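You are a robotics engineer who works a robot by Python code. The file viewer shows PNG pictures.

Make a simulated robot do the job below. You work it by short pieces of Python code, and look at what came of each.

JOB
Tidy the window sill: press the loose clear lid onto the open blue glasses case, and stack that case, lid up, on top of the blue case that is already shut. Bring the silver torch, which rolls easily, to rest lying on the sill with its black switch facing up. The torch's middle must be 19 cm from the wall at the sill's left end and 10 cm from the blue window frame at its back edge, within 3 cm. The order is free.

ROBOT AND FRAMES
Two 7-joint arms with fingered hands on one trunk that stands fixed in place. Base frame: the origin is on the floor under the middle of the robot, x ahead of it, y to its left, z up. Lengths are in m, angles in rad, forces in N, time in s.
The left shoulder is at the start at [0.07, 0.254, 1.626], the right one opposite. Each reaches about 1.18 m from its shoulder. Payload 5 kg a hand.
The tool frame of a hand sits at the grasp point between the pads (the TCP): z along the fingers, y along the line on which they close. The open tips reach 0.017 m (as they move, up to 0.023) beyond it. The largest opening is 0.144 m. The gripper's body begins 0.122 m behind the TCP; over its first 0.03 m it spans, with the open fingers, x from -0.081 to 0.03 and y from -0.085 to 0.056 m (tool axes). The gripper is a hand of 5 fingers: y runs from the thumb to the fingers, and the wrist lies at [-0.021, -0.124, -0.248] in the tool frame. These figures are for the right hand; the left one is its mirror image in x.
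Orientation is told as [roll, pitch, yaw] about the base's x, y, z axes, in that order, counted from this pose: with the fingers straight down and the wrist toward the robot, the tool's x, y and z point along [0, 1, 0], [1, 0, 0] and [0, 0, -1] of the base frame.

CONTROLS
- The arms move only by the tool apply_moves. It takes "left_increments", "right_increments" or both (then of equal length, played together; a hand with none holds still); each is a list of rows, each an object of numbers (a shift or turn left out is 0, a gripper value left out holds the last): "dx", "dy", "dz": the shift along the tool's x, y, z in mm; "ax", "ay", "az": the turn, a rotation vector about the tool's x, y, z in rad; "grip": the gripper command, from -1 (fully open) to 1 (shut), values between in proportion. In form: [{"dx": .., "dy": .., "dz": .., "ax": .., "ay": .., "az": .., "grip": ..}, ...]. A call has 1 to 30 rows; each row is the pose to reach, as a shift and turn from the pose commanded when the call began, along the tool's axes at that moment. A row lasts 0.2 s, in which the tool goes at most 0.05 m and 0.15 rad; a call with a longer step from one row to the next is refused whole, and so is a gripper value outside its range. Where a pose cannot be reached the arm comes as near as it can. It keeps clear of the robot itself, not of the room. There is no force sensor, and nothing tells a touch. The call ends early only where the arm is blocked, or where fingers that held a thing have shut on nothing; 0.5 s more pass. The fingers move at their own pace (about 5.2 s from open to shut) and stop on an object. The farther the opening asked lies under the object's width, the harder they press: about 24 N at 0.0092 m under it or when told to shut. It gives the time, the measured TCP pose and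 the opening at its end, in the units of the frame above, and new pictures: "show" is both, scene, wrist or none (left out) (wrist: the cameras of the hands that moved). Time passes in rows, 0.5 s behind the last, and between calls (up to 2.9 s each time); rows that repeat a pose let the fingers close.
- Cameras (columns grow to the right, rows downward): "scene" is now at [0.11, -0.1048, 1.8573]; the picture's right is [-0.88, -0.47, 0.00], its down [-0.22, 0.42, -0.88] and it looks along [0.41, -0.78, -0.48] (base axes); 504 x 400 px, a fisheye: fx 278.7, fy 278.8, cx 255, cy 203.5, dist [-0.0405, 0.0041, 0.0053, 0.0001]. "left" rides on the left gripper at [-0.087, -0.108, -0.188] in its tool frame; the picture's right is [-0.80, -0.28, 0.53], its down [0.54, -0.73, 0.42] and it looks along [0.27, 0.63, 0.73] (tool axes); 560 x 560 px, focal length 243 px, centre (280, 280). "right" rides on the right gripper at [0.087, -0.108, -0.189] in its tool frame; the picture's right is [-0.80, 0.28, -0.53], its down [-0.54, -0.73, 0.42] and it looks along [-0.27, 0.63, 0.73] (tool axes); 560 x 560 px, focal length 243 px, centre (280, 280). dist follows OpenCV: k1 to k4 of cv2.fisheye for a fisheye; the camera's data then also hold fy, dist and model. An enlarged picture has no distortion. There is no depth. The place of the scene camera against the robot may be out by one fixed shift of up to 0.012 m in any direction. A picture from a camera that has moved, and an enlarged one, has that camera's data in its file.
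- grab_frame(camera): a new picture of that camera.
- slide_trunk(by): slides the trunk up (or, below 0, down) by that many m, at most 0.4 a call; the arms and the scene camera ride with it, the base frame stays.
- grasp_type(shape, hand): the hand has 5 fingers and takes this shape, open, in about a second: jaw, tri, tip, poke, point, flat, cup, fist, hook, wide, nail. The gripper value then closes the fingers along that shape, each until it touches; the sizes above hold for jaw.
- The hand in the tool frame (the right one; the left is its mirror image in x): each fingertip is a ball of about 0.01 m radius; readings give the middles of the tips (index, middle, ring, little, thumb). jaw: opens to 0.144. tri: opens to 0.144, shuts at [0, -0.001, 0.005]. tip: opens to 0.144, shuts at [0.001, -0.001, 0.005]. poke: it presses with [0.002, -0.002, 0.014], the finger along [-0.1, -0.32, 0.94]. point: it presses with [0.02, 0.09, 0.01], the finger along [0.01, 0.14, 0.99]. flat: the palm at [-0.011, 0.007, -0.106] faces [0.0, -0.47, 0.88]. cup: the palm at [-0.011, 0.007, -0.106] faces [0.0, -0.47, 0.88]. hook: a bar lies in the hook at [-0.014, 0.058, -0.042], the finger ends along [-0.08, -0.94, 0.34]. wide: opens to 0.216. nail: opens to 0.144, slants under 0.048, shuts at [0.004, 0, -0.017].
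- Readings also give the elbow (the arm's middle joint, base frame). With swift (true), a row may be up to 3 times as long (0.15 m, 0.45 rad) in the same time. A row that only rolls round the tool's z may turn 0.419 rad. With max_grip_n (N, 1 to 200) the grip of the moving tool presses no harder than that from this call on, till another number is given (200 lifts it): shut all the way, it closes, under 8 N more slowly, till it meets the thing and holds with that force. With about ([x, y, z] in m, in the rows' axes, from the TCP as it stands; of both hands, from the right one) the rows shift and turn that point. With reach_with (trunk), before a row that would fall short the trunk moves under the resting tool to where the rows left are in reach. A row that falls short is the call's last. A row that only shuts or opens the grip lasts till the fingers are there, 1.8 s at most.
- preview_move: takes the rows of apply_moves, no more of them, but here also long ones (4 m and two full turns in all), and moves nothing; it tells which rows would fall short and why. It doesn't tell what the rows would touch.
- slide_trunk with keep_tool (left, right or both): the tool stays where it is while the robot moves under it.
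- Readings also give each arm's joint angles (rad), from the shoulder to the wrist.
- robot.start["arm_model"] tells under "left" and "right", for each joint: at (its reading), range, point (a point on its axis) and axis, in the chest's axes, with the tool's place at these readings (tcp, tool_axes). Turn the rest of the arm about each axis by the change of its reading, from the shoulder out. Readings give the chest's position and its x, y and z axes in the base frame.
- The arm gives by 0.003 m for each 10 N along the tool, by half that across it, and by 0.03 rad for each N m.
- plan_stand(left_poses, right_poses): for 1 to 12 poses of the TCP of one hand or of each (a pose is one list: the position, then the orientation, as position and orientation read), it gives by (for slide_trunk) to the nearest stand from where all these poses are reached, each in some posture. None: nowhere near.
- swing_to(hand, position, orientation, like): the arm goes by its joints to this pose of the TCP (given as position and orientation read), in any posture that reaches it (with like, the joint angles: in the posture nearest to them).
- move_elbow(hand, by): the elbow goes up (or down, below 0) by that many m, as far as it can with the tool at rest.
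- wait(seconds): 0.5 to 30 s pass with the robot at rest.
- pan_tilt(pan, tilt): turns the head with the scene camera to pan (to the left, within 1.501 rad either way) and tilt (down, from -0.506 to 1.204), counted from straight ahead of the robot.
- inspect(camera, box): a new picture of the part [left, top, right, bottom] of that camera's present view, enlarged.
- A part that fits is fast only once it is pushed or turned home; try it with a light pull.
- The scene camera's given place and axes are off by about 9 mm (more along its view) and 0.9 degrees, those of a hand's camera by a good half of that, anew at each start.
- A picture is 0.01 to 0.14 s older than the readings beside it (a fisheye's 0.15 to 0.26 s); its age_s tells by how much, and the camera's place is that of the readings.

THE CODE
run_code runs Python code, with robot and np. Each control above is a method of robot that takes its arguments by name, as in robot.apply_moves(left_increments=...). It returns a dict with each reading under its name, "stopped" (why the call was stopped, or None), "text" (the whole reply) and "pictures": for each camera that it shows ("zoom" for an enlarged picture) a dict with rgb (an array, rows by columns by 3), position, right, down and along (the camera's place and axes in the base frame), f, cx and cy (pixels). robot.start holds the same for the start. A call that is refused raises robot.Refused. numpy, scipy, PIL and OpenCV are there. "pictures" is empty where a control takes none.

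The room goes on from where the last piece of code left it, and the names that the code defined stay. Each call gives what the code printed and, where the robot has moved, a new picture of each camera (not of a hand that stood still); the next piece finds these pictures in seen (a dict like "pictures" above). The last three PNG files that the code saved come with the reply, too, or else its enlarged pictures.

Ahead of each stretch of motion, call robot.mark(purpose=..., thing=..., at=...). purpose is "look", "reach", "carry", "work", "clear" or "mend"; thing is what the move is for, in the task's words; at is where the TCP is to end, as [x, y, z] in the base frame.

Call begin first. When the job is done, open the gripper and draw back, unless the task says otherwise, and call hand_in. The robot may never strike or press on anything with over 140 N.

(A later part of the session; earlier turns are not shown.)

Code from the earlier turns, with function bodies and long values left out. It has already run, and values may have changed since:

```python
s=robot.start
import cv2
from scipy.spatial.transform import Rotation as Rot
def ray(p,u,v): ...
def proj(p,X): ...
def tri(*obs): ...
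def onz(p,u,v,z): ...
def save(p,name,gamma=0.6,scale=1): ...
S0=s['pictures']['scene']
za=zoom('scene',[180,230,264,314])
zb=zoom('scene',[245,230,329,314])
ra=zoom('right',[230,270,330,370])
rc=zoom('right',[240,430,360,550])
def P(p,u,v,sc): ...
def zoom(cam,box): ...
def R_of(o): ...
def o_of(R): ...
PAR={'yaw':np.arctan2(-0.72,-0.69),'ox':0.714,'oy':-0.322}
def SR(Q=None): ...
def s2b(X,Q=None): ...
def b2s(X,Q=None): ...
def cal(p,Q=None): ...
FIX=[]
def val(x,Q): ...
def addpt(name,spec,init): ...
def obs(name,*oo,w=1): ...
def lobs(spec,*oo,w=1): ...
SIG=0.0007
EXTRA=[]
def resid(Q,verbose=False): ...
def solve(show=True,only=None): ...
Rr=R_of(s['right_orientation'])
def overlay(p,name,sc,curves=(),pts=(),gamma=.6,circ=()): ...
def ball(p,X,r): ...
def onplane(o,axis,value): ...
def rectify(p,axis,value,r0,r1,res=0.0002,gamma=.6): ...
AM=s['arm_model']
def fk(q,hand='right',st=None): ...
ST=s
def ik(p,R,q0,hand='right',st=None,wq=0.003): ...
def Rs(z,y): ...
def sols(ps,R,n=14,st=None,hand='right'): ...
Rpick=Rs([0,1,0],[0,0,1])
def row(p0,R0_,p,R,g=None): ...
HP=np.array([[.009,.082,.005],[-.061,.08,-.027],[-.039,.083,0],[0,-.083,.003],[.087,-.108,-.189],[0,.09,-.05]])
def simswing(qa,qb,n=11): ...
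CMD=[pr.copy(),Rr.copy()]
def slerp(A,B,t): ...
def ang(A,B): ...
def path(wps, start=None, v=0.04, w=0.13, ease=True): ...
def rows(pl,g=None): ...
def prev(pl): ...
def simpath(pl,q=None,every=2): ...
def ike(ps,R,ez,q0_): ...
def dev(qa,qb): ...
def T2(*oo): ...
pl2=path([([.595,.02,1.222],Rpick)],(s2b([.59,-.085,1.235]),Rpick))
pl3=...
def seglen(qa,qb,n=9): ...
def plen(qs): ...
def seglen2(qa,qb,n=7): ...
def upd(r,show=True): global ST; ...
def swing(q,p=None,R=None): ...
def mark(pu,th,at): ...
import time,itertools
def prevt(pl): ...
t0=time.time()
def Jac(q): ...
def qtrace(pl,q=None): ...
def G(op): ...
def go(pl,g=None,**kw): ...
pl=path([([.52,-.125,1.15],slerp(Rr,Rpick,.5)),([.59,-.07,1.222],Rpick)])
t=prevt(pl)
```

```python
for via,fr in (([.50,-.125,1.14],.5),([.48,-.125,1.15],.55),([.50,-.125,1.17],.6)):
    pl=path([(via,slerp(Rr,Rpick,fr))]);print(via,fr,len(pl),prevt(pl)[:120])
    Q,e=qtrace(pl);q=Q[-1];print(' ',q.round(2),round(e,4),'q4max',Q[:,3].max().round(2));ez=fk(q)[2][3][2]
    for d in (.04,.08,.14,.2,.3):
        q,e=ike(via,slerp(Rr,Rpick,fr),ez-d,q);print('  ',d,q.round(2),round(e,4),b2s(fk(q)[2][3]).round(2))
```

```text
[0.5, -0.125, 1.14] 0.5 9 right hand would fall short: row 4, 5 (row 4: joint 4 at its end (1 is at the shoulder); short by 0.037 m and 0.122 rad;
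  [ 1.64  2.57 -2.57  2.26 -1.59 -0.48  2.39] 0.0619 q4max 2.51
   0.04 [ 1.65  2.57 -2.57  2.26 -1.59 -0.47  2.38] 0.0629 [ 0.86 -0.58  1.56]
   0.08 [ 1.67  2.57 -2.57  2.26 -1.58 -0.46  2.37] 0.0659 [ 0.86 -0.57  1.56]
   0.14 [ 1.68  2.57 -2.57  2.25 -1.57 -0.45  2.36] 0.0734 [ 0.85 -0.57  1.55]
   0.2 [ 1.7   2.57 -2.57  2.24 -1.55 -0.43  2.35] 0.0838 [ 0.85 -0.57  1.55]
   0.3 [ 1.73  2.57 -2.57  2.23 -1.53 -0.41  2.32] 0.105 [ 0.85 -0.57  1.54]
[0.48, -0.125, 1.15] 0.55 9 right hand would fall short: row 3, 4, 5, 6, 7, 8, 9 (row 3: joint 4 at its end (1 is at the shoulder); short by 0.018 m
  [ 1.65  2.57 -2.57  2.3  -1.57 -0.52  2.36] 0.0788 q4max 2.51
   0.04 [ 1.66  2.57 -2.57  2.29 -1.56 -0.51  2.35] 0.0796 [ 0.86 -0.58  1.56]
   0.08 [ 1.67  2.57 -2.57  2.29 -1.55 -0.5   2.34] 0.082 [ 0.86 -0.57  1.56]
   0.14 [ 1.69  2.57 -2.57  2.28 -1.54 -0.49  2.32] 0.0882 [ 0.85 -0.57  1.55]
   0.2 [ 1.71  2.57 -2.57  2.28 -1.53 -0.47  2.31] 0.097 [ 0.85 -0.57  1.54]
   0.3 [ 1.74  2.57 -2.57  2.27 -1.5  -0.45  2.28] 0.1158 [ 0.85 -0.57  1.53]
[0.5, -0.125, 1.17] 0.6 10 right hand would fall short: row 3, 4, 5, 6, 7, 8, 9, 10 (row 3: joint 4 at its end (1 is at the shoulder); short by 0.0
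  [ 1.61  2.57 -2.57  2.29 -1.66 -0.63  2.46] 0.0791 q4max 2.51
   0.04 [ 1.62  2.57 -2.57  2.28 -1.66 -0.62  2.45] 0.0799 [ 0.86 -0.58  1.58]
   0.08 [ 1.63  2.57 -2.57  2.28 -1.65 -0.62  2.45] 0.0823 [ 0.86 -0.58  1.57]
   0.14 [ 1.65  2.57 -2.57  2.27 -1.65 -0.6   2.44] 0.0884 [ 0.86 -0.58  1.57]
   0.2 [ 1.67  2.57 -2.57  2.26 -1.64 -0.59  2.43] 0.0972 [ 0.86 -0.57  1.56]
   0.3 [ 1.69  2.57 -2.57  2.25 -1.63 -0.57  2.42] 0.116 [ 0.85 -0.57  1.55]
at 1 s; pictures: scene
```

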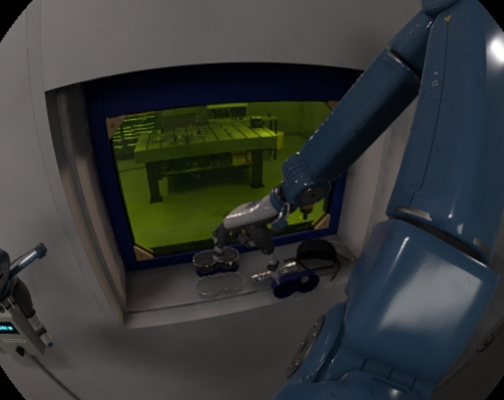

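```python
for v1,via,fr in (([.425,-.075,1.26],[.48,-.115,1.14],.5),([.415,-.075,1.26],[.45,-.115,1.14],.5),([.42,-.075,1.27],[.46,-.11,1.16],.58)):
    w=[(v1,slerp(Rr,Rpick,fr/2)),(via,slerp(Rr,Rpick,fr))]
    pl=path(w);plf=path(w+[([.59,-.07,1.222],Rpick)]);H=np.vstack([b2s(p+HP@R.T) for p,R in plf])
    print(via,fr,len(pl),prevt(pl)[:120],'| full',len(plf),prevt(plf)[:120],'clear',np.maximum(-H[:,1],H[:,2]-1.14).min().round(3))
    Q,e=qtrace(pl);q=Q[-1];print(' ',q.round(2),round(e,4),'q4max',Q[:,3].max().round(2));ez=fk(q)[2][3][2]
    for d in (.04,.08,.14,.2,.3):
        q,e=ike(via,slerp(Rr,Rpick,fr),ez-d,q);print('  ',d,q.round(2),round(e,4),b2s(fk(q)[2][3]).round(2))
    simpath(plf)
```

```text
[0.48, -0.115, 1.14] 0.5 9 right hand would fall short: row 4, 5 (row 4: joint 4 at its end (1 is at the shoulder); short by 0.036 m and 0.122 rad; | full 16 right hand would fall short: row 4, 5 (row 4: joint 4 at its end (1 is at the shoulder); short by 0.037 m and 0.122 rad; clear 0.063
  [ 1.69  2.57 -2.57  2.28 -1.5  -0.44  2.28] 0.0639 q4max 2.51
   0.04 [ 1.7   2.57 -2.57  2.27 -1.49 -0.43  2.27] 0.0649 [ 0.85 -0.57  1.55]
   0.08 [ 1.71  2.57 -2.57  2.27 -1.47 -0.42  2.26] 0.0677 [ 0.85 -0.57  1.54]
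   0.14 [ 1.73  2.57 -2.57  2.27 -1.45 -0.41  2.24] 0.0751 [ 0.85 -0.57  1.54]
   0.2 [ 1.75  2.57 -2.57  2.26 -1.43 -0.4   2.21] 0.0853 [ 0.85 -0.57  1.53]
   0.3 [ 1.78  2.57 -2.57  2.25 -1.39 -0.38  2.17] 0.1062 [ 0.85 -0.57  1.52]
0 [ 0.409 -0.051  1.374] [ 0.47  2.41 -1.12  2.42  1.02 -0.12  0.88] e0.000 elb [ 0.73 -0.35  1.92] maxb 0.048 minz 1.368
2 [ 0.416 -0.064  1.306] [ 1.19  2.28 -1.75  2.51  0.4  -0.43  1.07] e0.001 elb [ 0.85 -0.42  1.72] maxb 0.027 minz 1.284
4 [ 0.431 -0.082  1.234] [ 1.73  2.51 -2.35  2.49 -0.11 -0.43  1.04] e0.000 elb [ 0.86 -0.54  1.54] maxb -0.001 minz 1.196
6 [ 0.457 -0.106  1.166] [ 1.74  2.57 -2.57  2.36 -1.1  -0.39  1.87] e0.023 elb [ 0.85 -0.57  1.53] maxb -0.032 minz 1.115
8 [ 0.491 -0.115  1.14 ] [ 1.67  2.57 -2.57  2.25 -1.62 -0.51  2.41] e0.078 elb [ 0.86 -0.57  1.56] maxb -0.055 minz 1.076
10 [ 0.523 -0.111  1.145] [ 1.66  2.57 -2.57  2.18 -1.79 -0.69  2.62] e0.115 elb [ 0.86 -0.58  1.56] maxb -0.069 minz 1.070
12 [ 0.555 -0.099  1.166] [ 1.68  2.57 -2.57  2.1  -1.85 -0.9   2.71] e0.139 elb [ 0.85 -0.57  1.55] maxb -0.076 minz 1.085
14 [ 0.584 -0.076  1.209] [ 1.75  2.57 -2.57  2.04 -1.86 -1.1   2.74] e0.138 elb [ 0.85 -0.57  1.53] maxb -0.068 minz 1.126
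15 [ 0.59  -0.07   1.222] [ 1.77  2.57 -2.57  2.02 -1.86 -1.15  2.74] e0.135 elb [ 0.85 -0.57  1.52] maxb -0.065 minz 1.139
[0.45, -0.115, 1.14] 0.5 9 right hand would fall short: row 3, 4, 5, 6, 7 (row 3: joint 4 at its end (1 is at the shoulder); short by 0.006 m and 0 | full 16 right hand would fall short: row 3, 4, 5, 6 (row 3: joint 4 at its end (1 is at the shoulder); short by 0.01 m and 0.035 clear 0.064
  [ 1.73  2.57 -2.57  2.32 -1.34 -0.4   2.12] 0.0732 q4max 2.51
   0.04 [ 1.74  2.57 -2.57  2.31 -1.32 -0.39  2.1 ] 0.0741 [ 0.85 -0.57  1.53]
   0.08 [ 1.75  2.57 -2.57  2.31 -1.3  -0.39  2.08] 0.0766 [ 0.85 -0.57  1.53]
   0.14 [ 1.77  2.57 -2.57  2.31 -1.27 -0.38  2.04] 0.0832 [ 0.85 -0.57  1.52]
   0.2 [ 1.79  2.57 -2.57  2.3  -1.23 -0.36  2.  ] 0.0925 [ 0.85 -0.57  1.51]
   0.3 [ 1.82  2.57 -2.57  2.29 -1.16 -0.35  1.93] 0.1121 [ 0.85 -0.56  1.5 ]
0 [ 0.409 -0.051  1.374] [ 0.47  2.4  -1.12  2.42  1.02 -0.12  0.89] e0.000 elb [ 0.73 -0.35  1.92] maxb 0.048 minz 1.368
2 [ 0.412 -0.064  1.306] [ 1.19  2.27 -1.74  2.51  0.39 -0.43  1.08] e0.003 elb [ 0.85 -0.41  1.72] maxb 0.027 minz 1.284
4 [ 0.418 -0.083  1.233] [ 1.75  2.48 -2.38  2.51 -0.16 -0.47  1.08] e0.000 elb [ 0.86 -0.53  1.54] maxb -0.002 minz 1.194
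6 [ 0.435 -0.107  1.162] [ 1.77  2.57 -2.57  2.38 -0.96 -0.38  1.72] e0.035 elb [ 0.85 -0.57  1.52] maxb -0.034 minz 1.111
8 [ 0.462 -0.115  1.14 ] [ 1.71  2.57 -2.57  2.29 -1.52 -0.47  2.3 ] e0.090 elb [ 0.85 -0.57  1.54] maxb -0.056 minz 1.075
10 [ 0.496 -0.111  1.146] [ 1.68  2.57 -2.57  2.21 -1.75 -0.66  2.55] e0.125 elb [ 0.85 -0.57  1.55] maxb -0.070 minz 1.070
12 [ 0.538 -0.099  1.168] [ 1.69  2.57 -2.57  2.13 -1.84 -0.88  2.68] e0.145 elb [ 0.85 -0.57  1.55] maxb -0.077 minz 1.087
14 [ 0.581 -0.076  1.211] [ 1.75  2.57 -2.57  2.04 -1.86 -1.1   2.73] e0.139 elb [ 0.85 -0.57  1.53] maxb -0.068 minz 1.128
15 [ 0.59  -0.07   1.222] [ 1.77  2.57 -2.57  2.02 -1.86 -1.15  2.74] e0.135 elb [ 0.85 -0.57  1.52] maxb -0.065 minz 1.139
[0.46, -0.11, 1.16] 0.58 10 right hand would fall short: row 3, 4, 5, 6, 7, 8, 9, 10 (row 3: joint 4 at its end (1 is at the shoulder); short by 0.0 | full 15 right hand would fall short: row 3, 4, 5, 6, 7, 8, 9, 10, 11, 12, 13, 14, 15 (row 3: joint 4 at its end (1 is at the sho clear 0.067
  [ 1.7   2.57 -2.57  2.31 -1.51 -0.52  2.29] 0.0839 q4max 2.51
   0.04 [ 1.71  2.57 -2.57  2.31 -1.5  -0.51  2.28] 0.0846 [ 0.85 -0.57  1.54]
   0.08 [ 1.73  2.57 -2.57  2.3  -1.49 -0.5   2.27] 0.0869 [ 0.85 -0.57  1.54]
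   0.14 [ 1.74  2.57 -2.57  2.3  -1.48 -0.49  2.25] 0.0928 [ 0.85 -0.57  1.53]
   0.2 [ 1.76  2.57 -2.57  2.29 -1.46 -0.48  2.23] 0.1012 [ 0.85 -0.57  1.52]
   0.3 [ 1.79  2.57 -2.57  2.29 -1.43 -0.46  2.19] 0.1194 [ 0.85 -0.57  1.51]
0 [ 0.409 -0.051  1.376] [ 0.47  2.41 -1.12  2.43  1.02 -0.11  0.88] e0.000 elb [ 0.73 -0.36  1.92] maxb 0.048 minz 1.370
2 [ 0.413 -0.063  1.32 ] [ 1.17  2.29 -1.71  2.51  0.43 -0.41  1.06] e0.006 elb [ 0.85 -0.42  1.73] maxb 0.028 minz 1.297
4 [ 0.422 -0.078  1.259] [ 1.73  2.51 -2.32  2.51 -0.13 -0.43  1.08] e0.007 elb [ 0.86 -0.54  1.54] maxb 0.002 minz 1.218
6 [ 0.44  -0.101  1.187] [ 1.74  2.57 -2.57  2.39 -1.15 -0.45  1.9 ] e0.034 elb [ 0.85 -0.57  1.53] maxb -0.032 minz 1.131
8 [ 0.467 -0.11   1.16 ] [ 1.69  2.57 -2.57  2.29 -1.58 -0.56  2.36] e0.094 elb [ 0.85 -0.57  1.55] maxb -0.057 minz 1.091
10 [ 0.506 -0.104  1.165] [ 1.68  2.57 -2.57  2.2  -1.77 -0.76  2.58] e0.128 elb [ 0.85 -0.57  1.55] maxb -0.070 minz 1.087
12 [ 0.557 -0.086  1.192] [ 1.72  2.57 -2.57  2.09 -1.85 -1.    2.7 ] e0.142 elb [ 0.85 -0.57  1.54] maxb -0.072 minz 1.109
14 [ 0.59  -0.07   1.222] [ 1.77  2.57 -2.57  2.02 -1.86 -1.15  2.74] e0.135 elb [ 0.85 -0.57  1.52] maxb -0.065 minz 1.139
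at 1 s; pictures: scene
```

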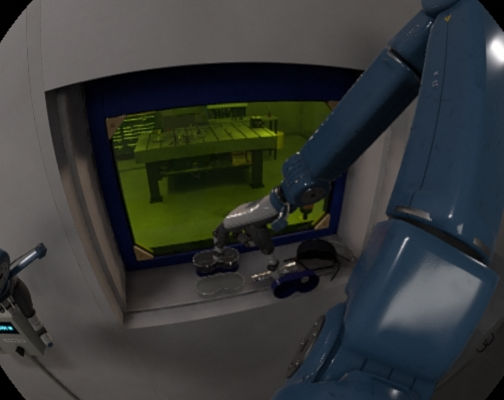

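```python
def RB(v): return Rot.from_rotvec(SR()[0]@np.array(v,float)).as_matrix()
for lean,v1,via,fr in ((.3,[.42,-.065,1.28],[.48,-.115,1.14],.5),(.3,[.41,-.065,1.28],[.44,-.11,1.15],.55),(.3,[.41,-.065,1.29],[.45,-.11,1.18],.62)):
    Rv=RB([0,lean*.3,0])@slerp(Rr,Rpick,fr)
    w=[(v1,RB([0,lean,0])@slerp(Rr,Rpick,fr*.4)),(via,Rv)]
    pl=path(w);plf=path(w+[([.59,-.07,1.222],Rpick)]);H=np.vstack([b2s(p+HP@R.T) for p,R in plf])
    print(via,fr,len(pl),prevt(pl)[:120],'| full',len(plf),prevt(plf)[:120],'clear',np.maximum(-H[:,1],H[:,2]-1.14).min().round(3))
    Q,e=qtrace(pl);q=Q[-1];print(' ',q.round(2),round(e,4),'q4max',Q[:,3].max().round(2));ez=fk(q)[2][3][2]
    for d in (.04,.08,.14,.2,.3):
        q,e=ike(via,Rv,ez-d,q);print('  ',d,q.round(2),round(e,4),b2s(fk(q)[2][3]).round(2))
    simpath(plf)
```

```text
[0.48, -0.115, 1.14] 0.5 10 every row is in reach | full 17 every row is in reach clear 0.061
  [ 1.69  2.57 -2.57  2.25 -1.61 -0.45  2.47] 0.0673 q4max 2.44
   0.04 [ 1.7   2.57 -2.57  2.25 -1.61 -0.44  2.47] 0.0682 [ 0.85 -0.57  1.55]
   0.08 [ 1.71  2.57 -2.57  2.24 -1.6  -0.43  2.46] 0.071 [ 0.85 -0.57  1.54]
   0.14 [ 1.73  2.57 -2.57  2.24 -1.59 -0.42  2.45] 0.0781 [ 0.85 -0.57  1.54]
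   0.2 [ 1.75  2.57 -2.57  2.23 -1.58 -0.41  2.44] 0.0879 [ 0.85 -0.57  1.53]
   0.3 [ 1.78  2.57 -2.57  2.22 -1.56 -0.39  2.42] 0.1084 [ 0.85 -0.57  1.52]
0 [ 0.409 -0.049  1.38 ] [ 0.4   2.44 -1.1   2.41  1.08 -0.03  0.86] e0.000 elb [ 0.71 -0.35  1.94] maxb 0.050 minz 1.373
2 [ 0.412 -0.054  1.336] [ 1.08  2.31 -1.62  2.44  0.73 -0.21  0.91] e0.000 elb [ 0.84 -0.42  1.76] maxb 0.041 minz 1.312
4 [ 0.42  -0.065  1.28 ] [ 1.62  2.46 -2.15  2.41  0.47 -0.15  0.84] e0.000 elb [ 0.86 -0.52  1.59] maxb 0.023 minz 1.239
6 [ 0.439 -0.088  1.209] [ 1.75  2.57 -2.47  2.36 -1.1  -0.26  2.06] e0.000 elb [ 0.85 -0.57  1.53] maxb -0.009 minz 1.159
8 [ 0.47  -0.113  1.146] [ 1.71  2.57 -2.57  2.27 -1.57 -0.41  2.45] e0.052 elb [ 0.85 -0.57  1.54] maxb -0.043 minz 1.086
10 [ 0.503 -0.114  1.141] [ 1.67  2.57 -2.57  2.21 -1.75 -0.59  2.62] e0.097 elb [ 0.86 -0.57  1.56] maxb -0.061 minz 1.070
12 [ 0.535 -0.107  1.152] [ 1.67  2.57 -2.57  2.14 -1.84 -0.79  2.72] e0.130 elb [ 0.86 -0.57  1.56] maxb -0.073 minz 1.073
14 [ 0.57  -0.088  1.186] [ 1.72  2.57 -2.57  2.06 -1.86 -1.01  2.74] e0.143 elb [ 0.85 -0.57  1.54] maxb -0.073 minz 1.104
16 [ 0.59  -0.07   1.222] [ 1.77  2.57 -2.57  2.02 -1.86 -1.15  2.74] e0.135 elb [ 0.85 -0.57  1.52] maxb -0.065 minz 1.139
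[0.44, -0.11, 1.15] 0.55 10 every row is in reach | full 17 every row is in reach clear 0.067
  [ 1.74  2.57 -2.57  2.31 -1.48 -0.46  2.33] 0.0893 q4max 2.45
   0.04 [ 1.75  2.57 -2.57  2.3  -1.47 -0.45  2.32] 0.09 [ 0.85 -0.57  1.53]
   0.08 [ 1.76  2.57 -2.57  2.3  -1.46 -0.44  2.3 ] 0.0921 [ 0.85 -0.57  1.52]
   0.14 [ 1.78  2.57 -2.57  2.29 -1.44 -0.43  2.28] 0.0977 [ 0.85 -0.57  1.52]
   0.2 [ 1.8   2.57 -2.57  2.29 -1.42 -0.41  2.26] 0.1058 [ 0.85 -0.57  1.51]
   0.3 [ 1.82  2.57 -2.57  2.28 -1.38 -0.39  2.22] 0.1233 [ 0.85 -0.56  1.5 ]
0 [ 0.409 -0.049  1.381] [ 0.4   2.44 -1.1   2.41  1.08 -0.03  0.86] e0.000 elb [ 0.71 -0.35  1.94] maxb 0.050 minz 1.374
2 [ 0.409 -0.054  1.34 ] [ 1.07  2.3  -1.6   2.45  0.72 -0.24  0.93] e0.000 elb [ 0.84 -0.42  1.76] maxb 0.042 minz 1.316
4 [ 0.41  -0.063  1.289] [ 1.63  2.45 -2.12  2.44  0.43 -0.21  0.9 ] e0.000 elb [ 0.86 -0.51  1.59] maxb 0.025 minz 1.249
6 [ 0.416 -0.082  1.224] [ 1.8   2.57 -2.49  2.4  -0.92 -0.29  1.88] e0.000 elb [ 0.85 -0.56  1.51] maxb -0.004 minz 1.171
8 [ 0.431 -0.106  1.159] [ 1.76  2.57 -2.57  2.32 -1.41 -0.4   2.27] e0.065 elb [ 0.85 -0.57  1.53] maxb -0.040 minz 1.097
10 [ 0.456 -0.109  1.151] [ 1.72  2.57 -2.57  2.27 -1.63 -0.56  2.47] e0.112 elb [ 0.85 -0.57  1.54] maxb -0.059 minz 1.078
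12 [ 0.5   -0.102  1.16 ] [ 1.7   2.57 -2.57  2.19 -1.79 -0.76  2.63] e0.141 elb [ 0.85 -0.57  1.55] maxb -0.071 minz 1.081
14 [ 0.558 -0.084  1.193] [ 1.73  2.57 -2.57  2.08 -1.85 -1.01  2.72] e0.145 elb [ 0.85 -0.57  1.54] maxb -0.071 minz 1.110
16 [ 0.59  -0.07   1.222] [ 1.77  2.57 -2.57  2.02 -1.86 -1.15  2.74] e0.135 elb [ 0.85 -0.57  1.52] maxb -0.065 minz 1.139
[0.45, -0.11, 1.18] 0.62 11 every row is in reach | full 16 right hand would fall short: row 11 (row 11: joint 6 at its end (1 is at the shoulder); short by 0.013 m and 0.105 rad;  clear 0.067
  [ 1.7   2.57 -2.57  2.33 -1.56 -0.59  2.4 ] 0.0932 q4max 2.47
   0.04 [ 1.71  2.57 -2.57  2.32 -1.55 -0.58  2.4 ] 0.0939 [ 0.85 -0.57  1.54]
   0.08 [ 1.72  2.57 -2.57  2.32 -1.55 -0.58  2.39] 0.0959 [ 0.85 -0.57  1.54]
   0.14 [ 1.74  2.57 -2.57  2.31 -1.54 -0.56  2.37] 0.1013 [ 0.85 -0.57  1.53]
   0.2 [ 1.75  2.57 -2.57  2.31 -1.52 -0.55  2.36] 0.1091 [ 0.85 -0.57  1.53]
   0.3 [ 1.78  2.57 -2.57  2.3  -1.5  -0.53  2.34] 0.1261 [ 0.85 -0.57  1.52]
0 [ 0.409 -0.049  1.381] [ 0.41  2.44 -1.1   2.41  1.08 -0.04  0.86] e0.000 elb [ 0.71 -0.35  1.94] maxb 0.050 minz 1.374
2 [ 0.409 -0.054  1.344] [ 1.09  2.31 -1.6   2.46  0.7  -0.25  0.95] e0.000 elb [ 0.84 -0.42  1.76] maxb 0.041 minz 1.320
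4 [ 0.41  -0.062  1.301] [ 1.64  2.47 -2.11  2.46  0.4  -0.24  0.92] e0.000 elb [ 0.86 -0.52  1.58] maxb 0.024 minz 1.259
6 [ 0.416 -0.08   1.248] [ 1.76  2.57 -2.47  2.43 -1.01 -0.34  1.98] e0.000 elb [ 0.85 -0.57  1.53] maxb -0.004 minz 1.192
8 [ 0.435 -0.104  1.192] [ 1.72  2.57 -2.57  2.35 -1.47 -0.51  2.34] e0.060 elb [ 0.85 -0.57  1.54] maxb -0.042 minz 1.126
10 [ 0.464 -0.109  1.18 ] [ 1.69  2.57 -2.57  2.3  -1.65 -0.67  2.49] e0.110 elb [ 0.85 -0.57  1.55] maxb -0.065 minz 1.105
12 [ 0.517 -0.097  1.189] [ 1.69  2.57 -2.57  2.18 -1.79 -0.88  2.64] e0.137 elb [ 0.85 -0.57  1.55] maxb -0.074 minz 1.107
14 [ 0.577 -0.075  1.214] [ 1.75  2.57 -2.57  2.05 -1.85 -1.1   2.72] e0.138 elb [ 0.85 -0.57  1.53] maxb -0.068 minz 1.131
15 [ 0.59  -0.07   1.222] [ 1.77  2.57 -2.57  2.02 -1.86 -1.15  2.74] e0.135 elb [ 0.85 -0.57  1.52] maxb -0.065 minz 1.139
at 1 s; pictures: scene
```

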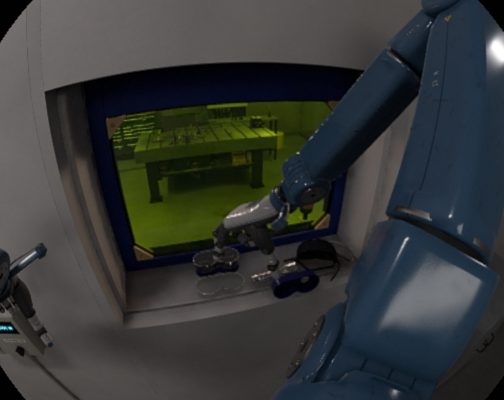

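```python
fr=.52
w=[([.415,-.065,1.28],RB([0,.3,0])@slerp(Rr,Rpick,fr*.4)),([.455,-.112,1.145],RB([0,.09,0])@slerp(Rr,Rpick,fr)),([.59,-.07,1.222],Rpick)]
pl=path(w);t=prevt(pl);print(t)
if t.startswith('every'): go(pl,G(.04))
```

```text
every row is in reach
t 10.5 stopped None tcp [ 0.5886 -0.073   1.2251] err mm [-1.3561 -2.9614  3.1   ] rot err [ 0.0018  0.0001 -0.0043] open 0.0386 
 q [-1.1, 0.965, -0.131, 1.868, -1.677, -1.979, 2.478] elbow [ 0.8239 -0.3892  1.4707] chest [0.0043, -0.0053, 1.6251] 
 tips [[0.0118, 0.0299, 0.0063], [-0.0123, 0.0295, 0.0062], [-0.0352, -0.0097, -0.0784], [-0.0508, -0.0116, -0.0891], [0.0003, -0.0305, 0.005]]
{"right joints allow a turn about the tool's z of": [0.698, -0.175]}
at 10 s; pictures: scene, right
```

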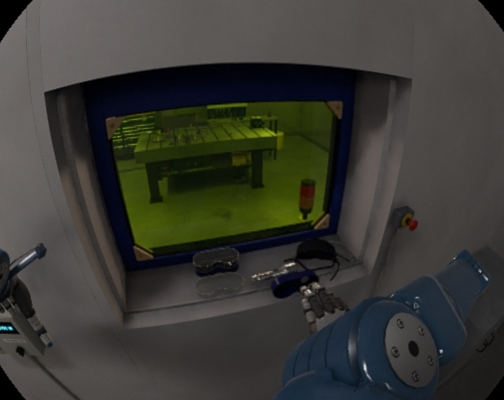

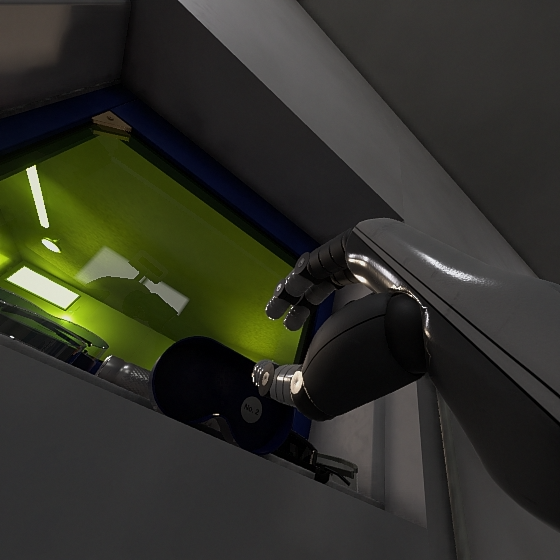

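```python
ST1=ST
s1a=zoom('scene',[245,235,329,319]);s1b=zoom('scene',[180,230,264,314]);s1c=zoom('scene',[100,240,200,340]);s1d=zoom('scene',[295,195,395,295]);s1e=zoom('scene',[315,50,425,160]);s1f=zoom('scene',[280,260,364,344])
r1a=zoom('right',[140,310,310,480]);r1b=zoom('right',[60,70,160,170]);r1c=zoom('right',[340,440,440,540]);r1d=zoom('right',[230,280,350,400]);r1e=zoom('right',[0,270,160,430])
save(s1a,'a.png',scale=2);save(r1a,'b.png',gamma=.45,scale=1.8);save(r1e,'c.png',gamma=.5,scale=1.8)
```

```text
at 10 s; pictures: a.png, b.png, c.png
```

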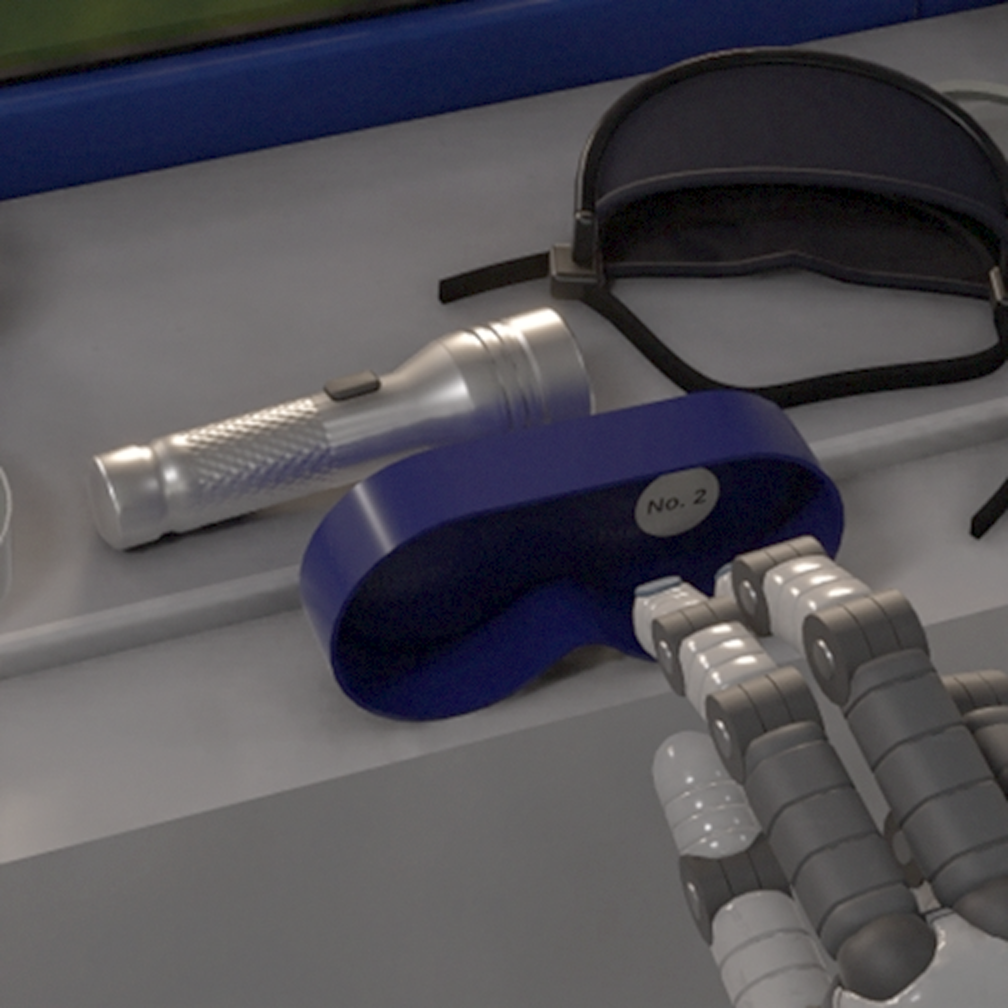

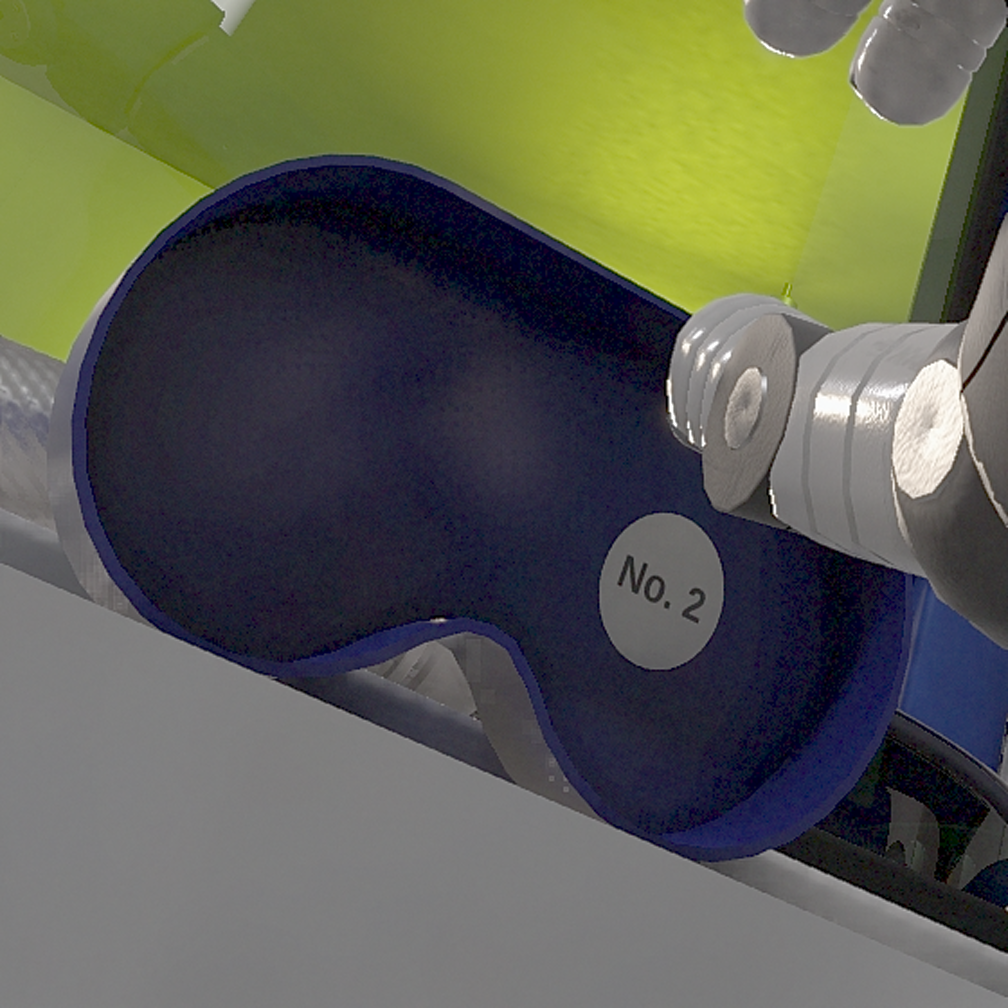

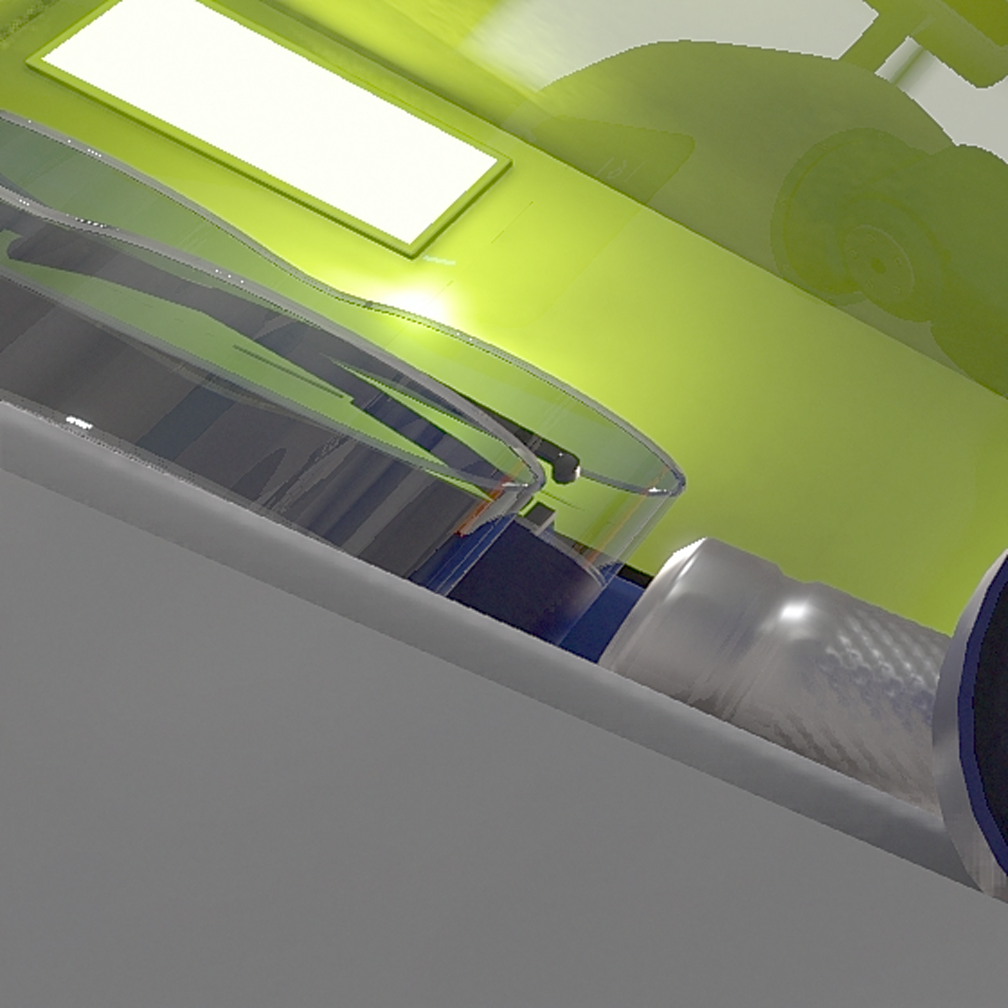

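```python
save(r1b,'a.png',gamma=.45,scale=1.8);save(r1c,'b.png',gamma=.5,scale=1.8);save(s1d,'c.png',scale=2)
print(S0['position'],s1a['position'],S0['along'],s1a['along'])
```

```text
[ 0.11   -0.1048  1.8573] [ 0.1077 -0.105   1.858 ] [ 0.4097 -0.7773 -0.4774] [ 0.4101 -0.7774 -0.477 ]
at 10 s; pictures: a.png, b.png, c.png
```

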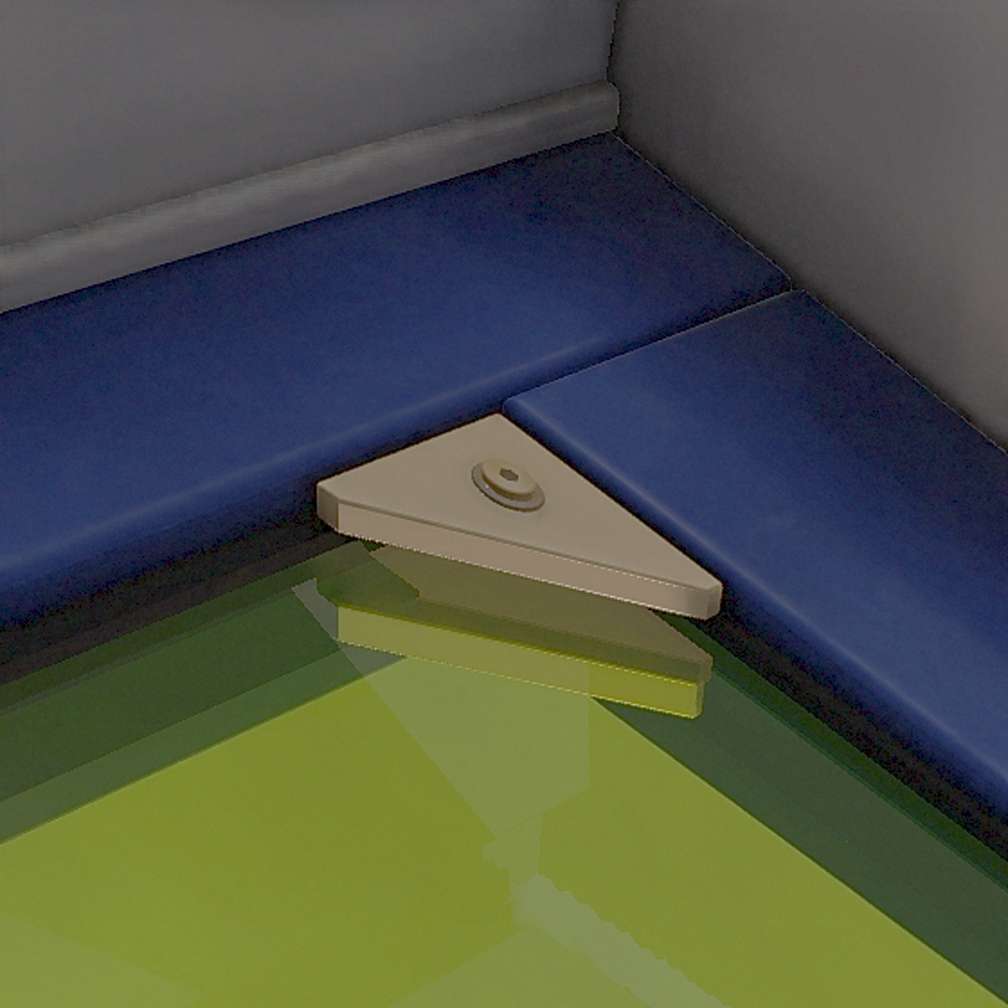

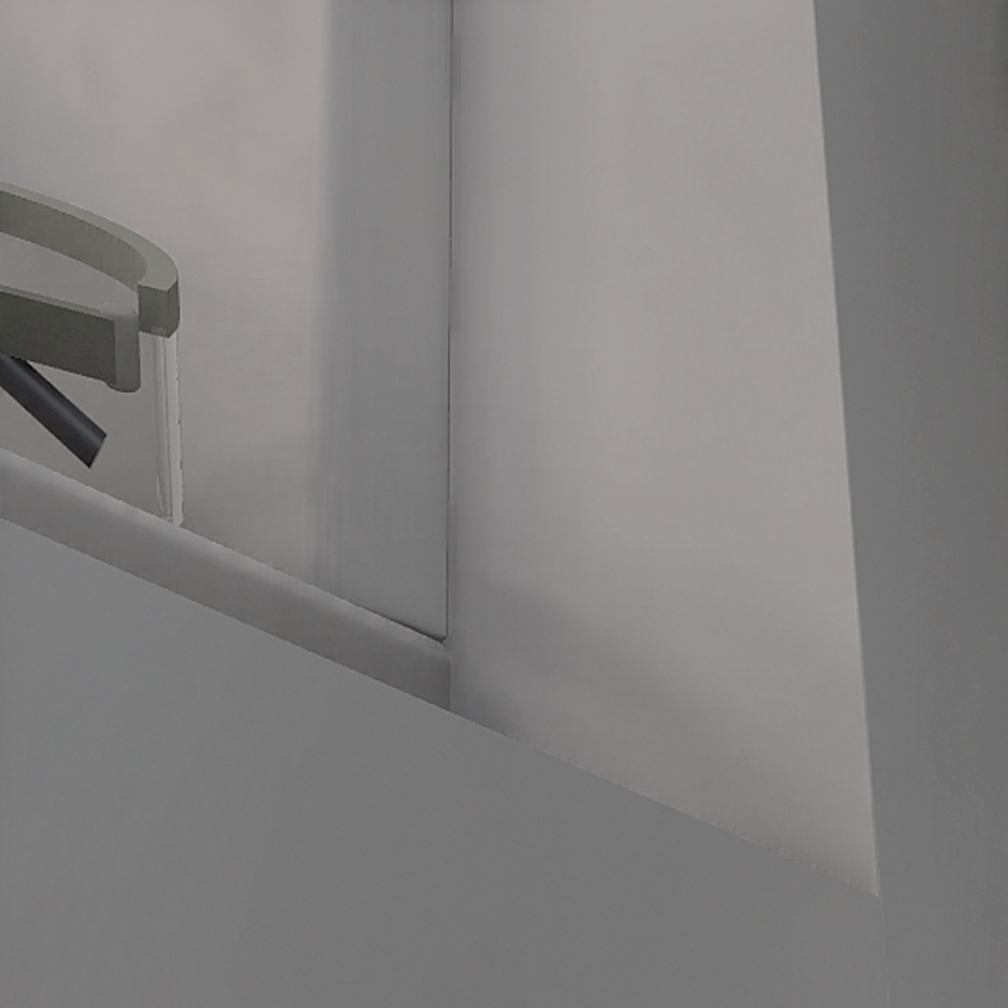

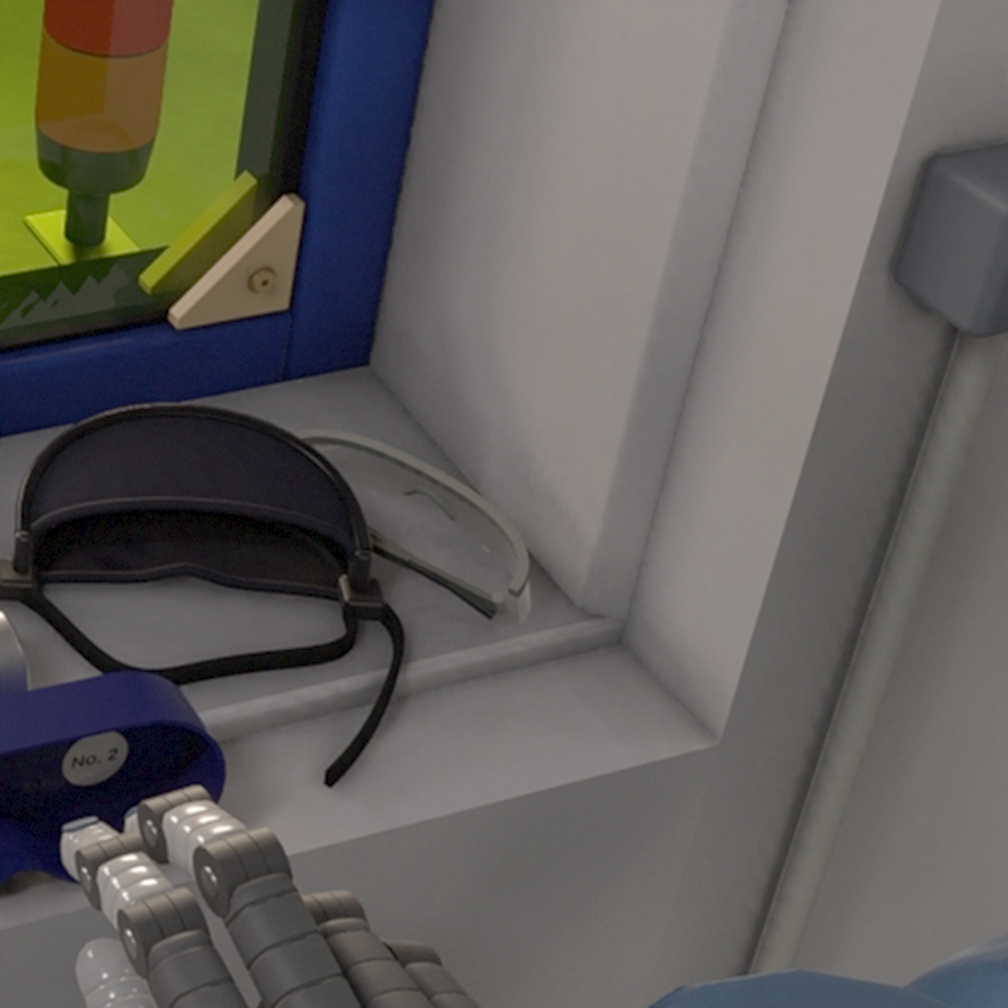

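```python
obs('screw3',P(r1b,509,475,1.8),w=.7)
addpt('frontcorner2',('aR',0,'zl'),(0.95,0,1.138));obs('frontcorner2',P(r1c,880,896,1.8),P(s1d,722,741,2),w=.7)
obs('screw2',P(s1d,265,283,2))
obs('label',P(r1a,662,590,1.8),P(s1a,677,501,2),P(zb,687,562,2),w=.7)
obs('temple',P(r1c,92,467,1.8),P(s1d,490,618,2),w=.4)
lobs((None,0,'zl'),P(r1a,2,564,1.8),P(r1a,1005,996,1.8),P(r1c,2,518,1.8),P(r1e,2,469,1.8),P(s1a,1,863,2),w=.6)
lobs(('aR',0,None),P(r1c,813,2,1.8),P(s1d,938,2,2),w=.5)
R1=R_of(ST1['right_orientation']);tips1=np.array(ST1['right_position'])+np.array(ST1['right_fingertips'])@R1.T
FIX.append((tips1[4],P(s1a,689,768,2),0.3))
from scipy.interpolate import CubicSpline
def outline(L,W,n=40):
    r=W/2;c=L/2-r;k=W/427.
    th=np.linspace(np.pi/2,-np.pi/2-0.5,n);arc=np.c_[c+r*np.cos(th),r*np.sin(th)]
    xe,ye=arc[-1];f=CubicSpline([0,.194*xe,.437*xe,.728*xe,xe],[r-337*k,r-341*k,r-356*k,r-382*k,ye],bc_type=((1,0),(1,-np.tan(.5))))
    x=np.linspace(xe,0,14)[1:];h=np.vstack([np.c_[np.linspace(0,c,10)[:-1],np.full(9,r)],arc,np.c_[x,f(x)]])
    return np.vstack([h,h[-2::-1]*[-1,1]])
def objpose(Q,n):
    return np.array([Q[n+'a'],Q[n+'b'],Q[n+'z']]),Rot.from_euler('xyz',[Q.get(n+'r',0),Q.get(n+'p',0),Q.get(n+'y',0)]).as_matrix()
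def ring(Q,n,kind,dz=0,d=0):
    o=outline(Q[kind+'L']+2*d,Q[kind+'W']+2*d);t,R=objpose(Q,n)
    return s2b(t+np.c_[o,np.full(len(o),dz)]@R.T,Q)
def cdist(uv,pts):
    A=uv[:-1];D=uv[1:]-A;X=pts[:,None]-A;t=np.clip((X*D).sum(2)/(D*D).sum(1),0,1);E=X-t[...,None]*D
    i=np.linalg.norm(E,axis=2).argmin(1);j=np.arange(len(pts));e=E[j,i];return np.linalg.norm(e,axis=1)*np.sign(D[i,0]*e[:,1]-D[i,1]*e[:,0])
CONT=[]
def cont(n,kind,lev,p,sc,pts,w=.4): CONT.append((n,kind,lev,p,(np.array(pts,float)+.5)/sc-.5,w))
def contres(Q,C):
    out=[]
    for n,kind,lev,p,pts,w in CONT: out+=list(cdist(proj(C(p),ring(Q,n,kind,-lev*Q[kind+'H'])),pts)/p['f']/SIG*w)
    return out
EXTRA[:]=[contres]
PAR.update(cL=.165,cW=.083,cH=.033,lL=.167,lW=.085,lH=.03,Oa=.595,Ob=.01,Oz=1.18,Or=np.pi/2,Oy=0.,La=.356,Lb=.104,Lz=1.184,Ly=0.,Sa=.365,Sb=.21,Sz=1.21,Sy=0.)
cont('O','c',0,r1a,1.8,[(340,155),(215,190),(130,267),(72,440),(100,565),(160,629),(450,181),(680,310),(380,664),(465,632),(520,670),(570,783),(770,850),(870,758),(911,640)],.25)
cont('O','c',0,zb,2,[(430,782),(365,764),(500,764),(600,706),(690,722),(790,686),(845,625),(856,575),(336,700),(390,620),(470,574),(730,515)])
cont('O','c',1,zb,2,[(430,514),(600,474),(700,451),(760,449),(320,598)])
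cont('O','c',0,rc,1.8,[(157,225),(240,385),(249,530),(290,715),(400,915),(470,990),(366,178),(515,665),(577,920)])
cont('O','c',1,rc,1.8,[(476,80),(580,390),(665,650),(690,760)])
cont('L','l',0,za,2,[(223,660),(290,549),(480,498),(650,468),(775,565),(720,652),(620,677),(528,656),(450,710),(350,741),(260,718)])
cont('L','l',0,ra,1.8,[(310,98),(440,150),(520,270),(620,530),(675,720),(640,845),(525,905),(400,860),(309,680),(328,520),(230,415),(165,260),(210,137)])
cont('L','l',1,za,2,[(280,784),(480,742),(535,715),(720,703),(420,577),(620,535)],.3)
cont('L','l',1,ra,1.8,[(107,300),(215,493),(268,565),(243,700),(440,925),(460,350),(570,635)],.3)
cont('L','l',0,r1e,1.8,[(50,206),(230,268),(400,363),(510,435),(546,478)],.25)
cont('S','l',0,s1b,2,[],.4);CONT.pop()
cont('S','l',0,za,2,[(210,350),(270,261),(400,226),(650,199),(721,270),(680,337),(590,362),(487,348),(420,394),(330,416),(240,395)])
cont('S','l',1,za,2,[(260,467),(340,479),(430,450),(492,411),(590,425),(690,390)],.3)
cont('S','l',0,ra,1.8,[(657,150),(690,265),(770,352),(816,420),(809,530),(835,620)])
cont('S','l',1,ra,1.8,[(587,190),(620,310),(690,390),(737,460),(729,560),(770,685)],.3)
cont('S','l',0,r1e,1.8,[(30,120),(180,192),(330,289),(470,336),(630,427),(686,480)],.25)
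t0=time.time();solve();print(time.time()-t0)
overlay(r1a,'a.png',1.8,[ring(PAR,'O','c'),ring(PAR,'O','c',-PAR['cH'])]+[ball(r1a,t,.01) for t in tips1],gamma=.45)
overlay(s1a,'b.png',2,[ring(PAR,'O','c'),ring(PAR,'O','c',-PAR['cH'])]+[ball(s1a,t,.01) for t in tips1])
```

```text
frontcorner2 scene [-0.7552  1.5828]
fix right [-0.5478 -0.1833]
fix right [-0.1791  0.1392]
fix right [-0.6423  0.1091]
fix right [ 0.5296 -0.0733]
fix scene [-0.3929  0.094 ]
fix scene [ 0.1561 -0.2135]
fix scene [-0.3444  0.3232]
fix scene [ 0.4751 -0.2975]
fix scene [-0.0066 -0.1456]
cost 31.831229610504884 270
yaw -2.3565±0.0009; ox 0.7003±0.0011; oy -0.3296±0.0008; scenerx -0.0076±0.0018; scenery -0.0021±0.0013; scenerz 0.0021±0.0012; scenetx 0.0062±0.0013; scenety -0.0064±0.0015; scenetz 0.0183±0.0017; rightrx 0.0025±0.0013; rightry 0.0146±0.0021; rightrz -0.0112±0.0006; righttx -0.0036±0.0008; rightty -0.0066±0.0007; righttz 0.0025±0.0007; leftrx -0.0010±0.0044; leftry 0.0004±0.0028; leftrz 0.0029±0.0044; lefttx 0.0015±0.0027; leftty 0.0027±0.0024; lefttz -0.0051±0.0034; zl 1.1425±0.0004; abc 0.0032±0.0014; bf 0.2765±0.0018; zs 1.1518±0.0016; aseam 0.0591±0.0010; aseam2 0.8623±0.0024; asc 0.0841±0.0007; bsc 0.2684±0.0011; zsc 1.2233±0.0011; asc2 0.8373±0.0018; zsc3 1.7102±0.0015; ztop 1.8595±0.0016; tricorner_a 0.0647±0.0011; tricorner_b 0.2734±0.0019; tricorner_z 1.2009±0.0016; tricorner2_a 0.8615±0.0042; tricorner2_b 0.2789±0.0043; tricorner2_z 1.1968±0.0035; lidnotch_a 0.3527±0.0011; lidnotch_b 0.0793±0.0033; lidnotch_z 1.1884±0.0045; shutnotch_a 0.3625±0.0011; shutnotch_b 0.1858±0.0056; shutnotch_z 1.2147±0.0053; innercorner_a 0.0157±0.0007; innercorner_b 0.0770±0.0013; innercorner_z 1.1574±0.0018; cap1_a 0.4486±0.0013; cap1_b -0.1104±0.0016; cap1_z 1.4160±0.0025; cap2_a 0.4344±0.0013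; cap2_b -0.1041±0.0026; cap2_z 1.4617±0.0031; cap3_a 0.3393±0.0012; cap3_b -0.0101±0.0021; cap3_z 1.4057±0.0020; cap4_a 0.3456±0.0012; cap4_b -0.0199±0.0021; cap4_z 1.4394±0.0017; aR 0.9124±0.0022; label_a 0.6322±0.0012; label_b 0.0341±0.0008; label_z 1.1847±0.0004; temple_a 0.8522±0.0026; temple_b 0.0816±0.0020; temple_z 1.1594±0.0006; cL 0.1672±0.0008; cW 0.0845±0.0005; cH 0.0275±0.0005; lL 0.1682±0.0007; lW 0.0854±0.0006; lH 0.0262±0.0006; Oa 0.5919±0.0011; Ob 0.0096±0.0003; Oz 1.1849±0.0004; Or 1.5677±0.0073; Oy -0.0281±0.0044; La 0.3516±0.0009; Lb 0.1065±0.0005; Lz 1.1833±0.0005; Ly -0.0002±0.0076; Sa 0.3615±0.0010; Sb 0.2109±0.0007; Sz 1.2125±0.0006; Sy 0.0052±0.0098
16.67487144470215
at 10 s; pictures: a.png, b.png
```

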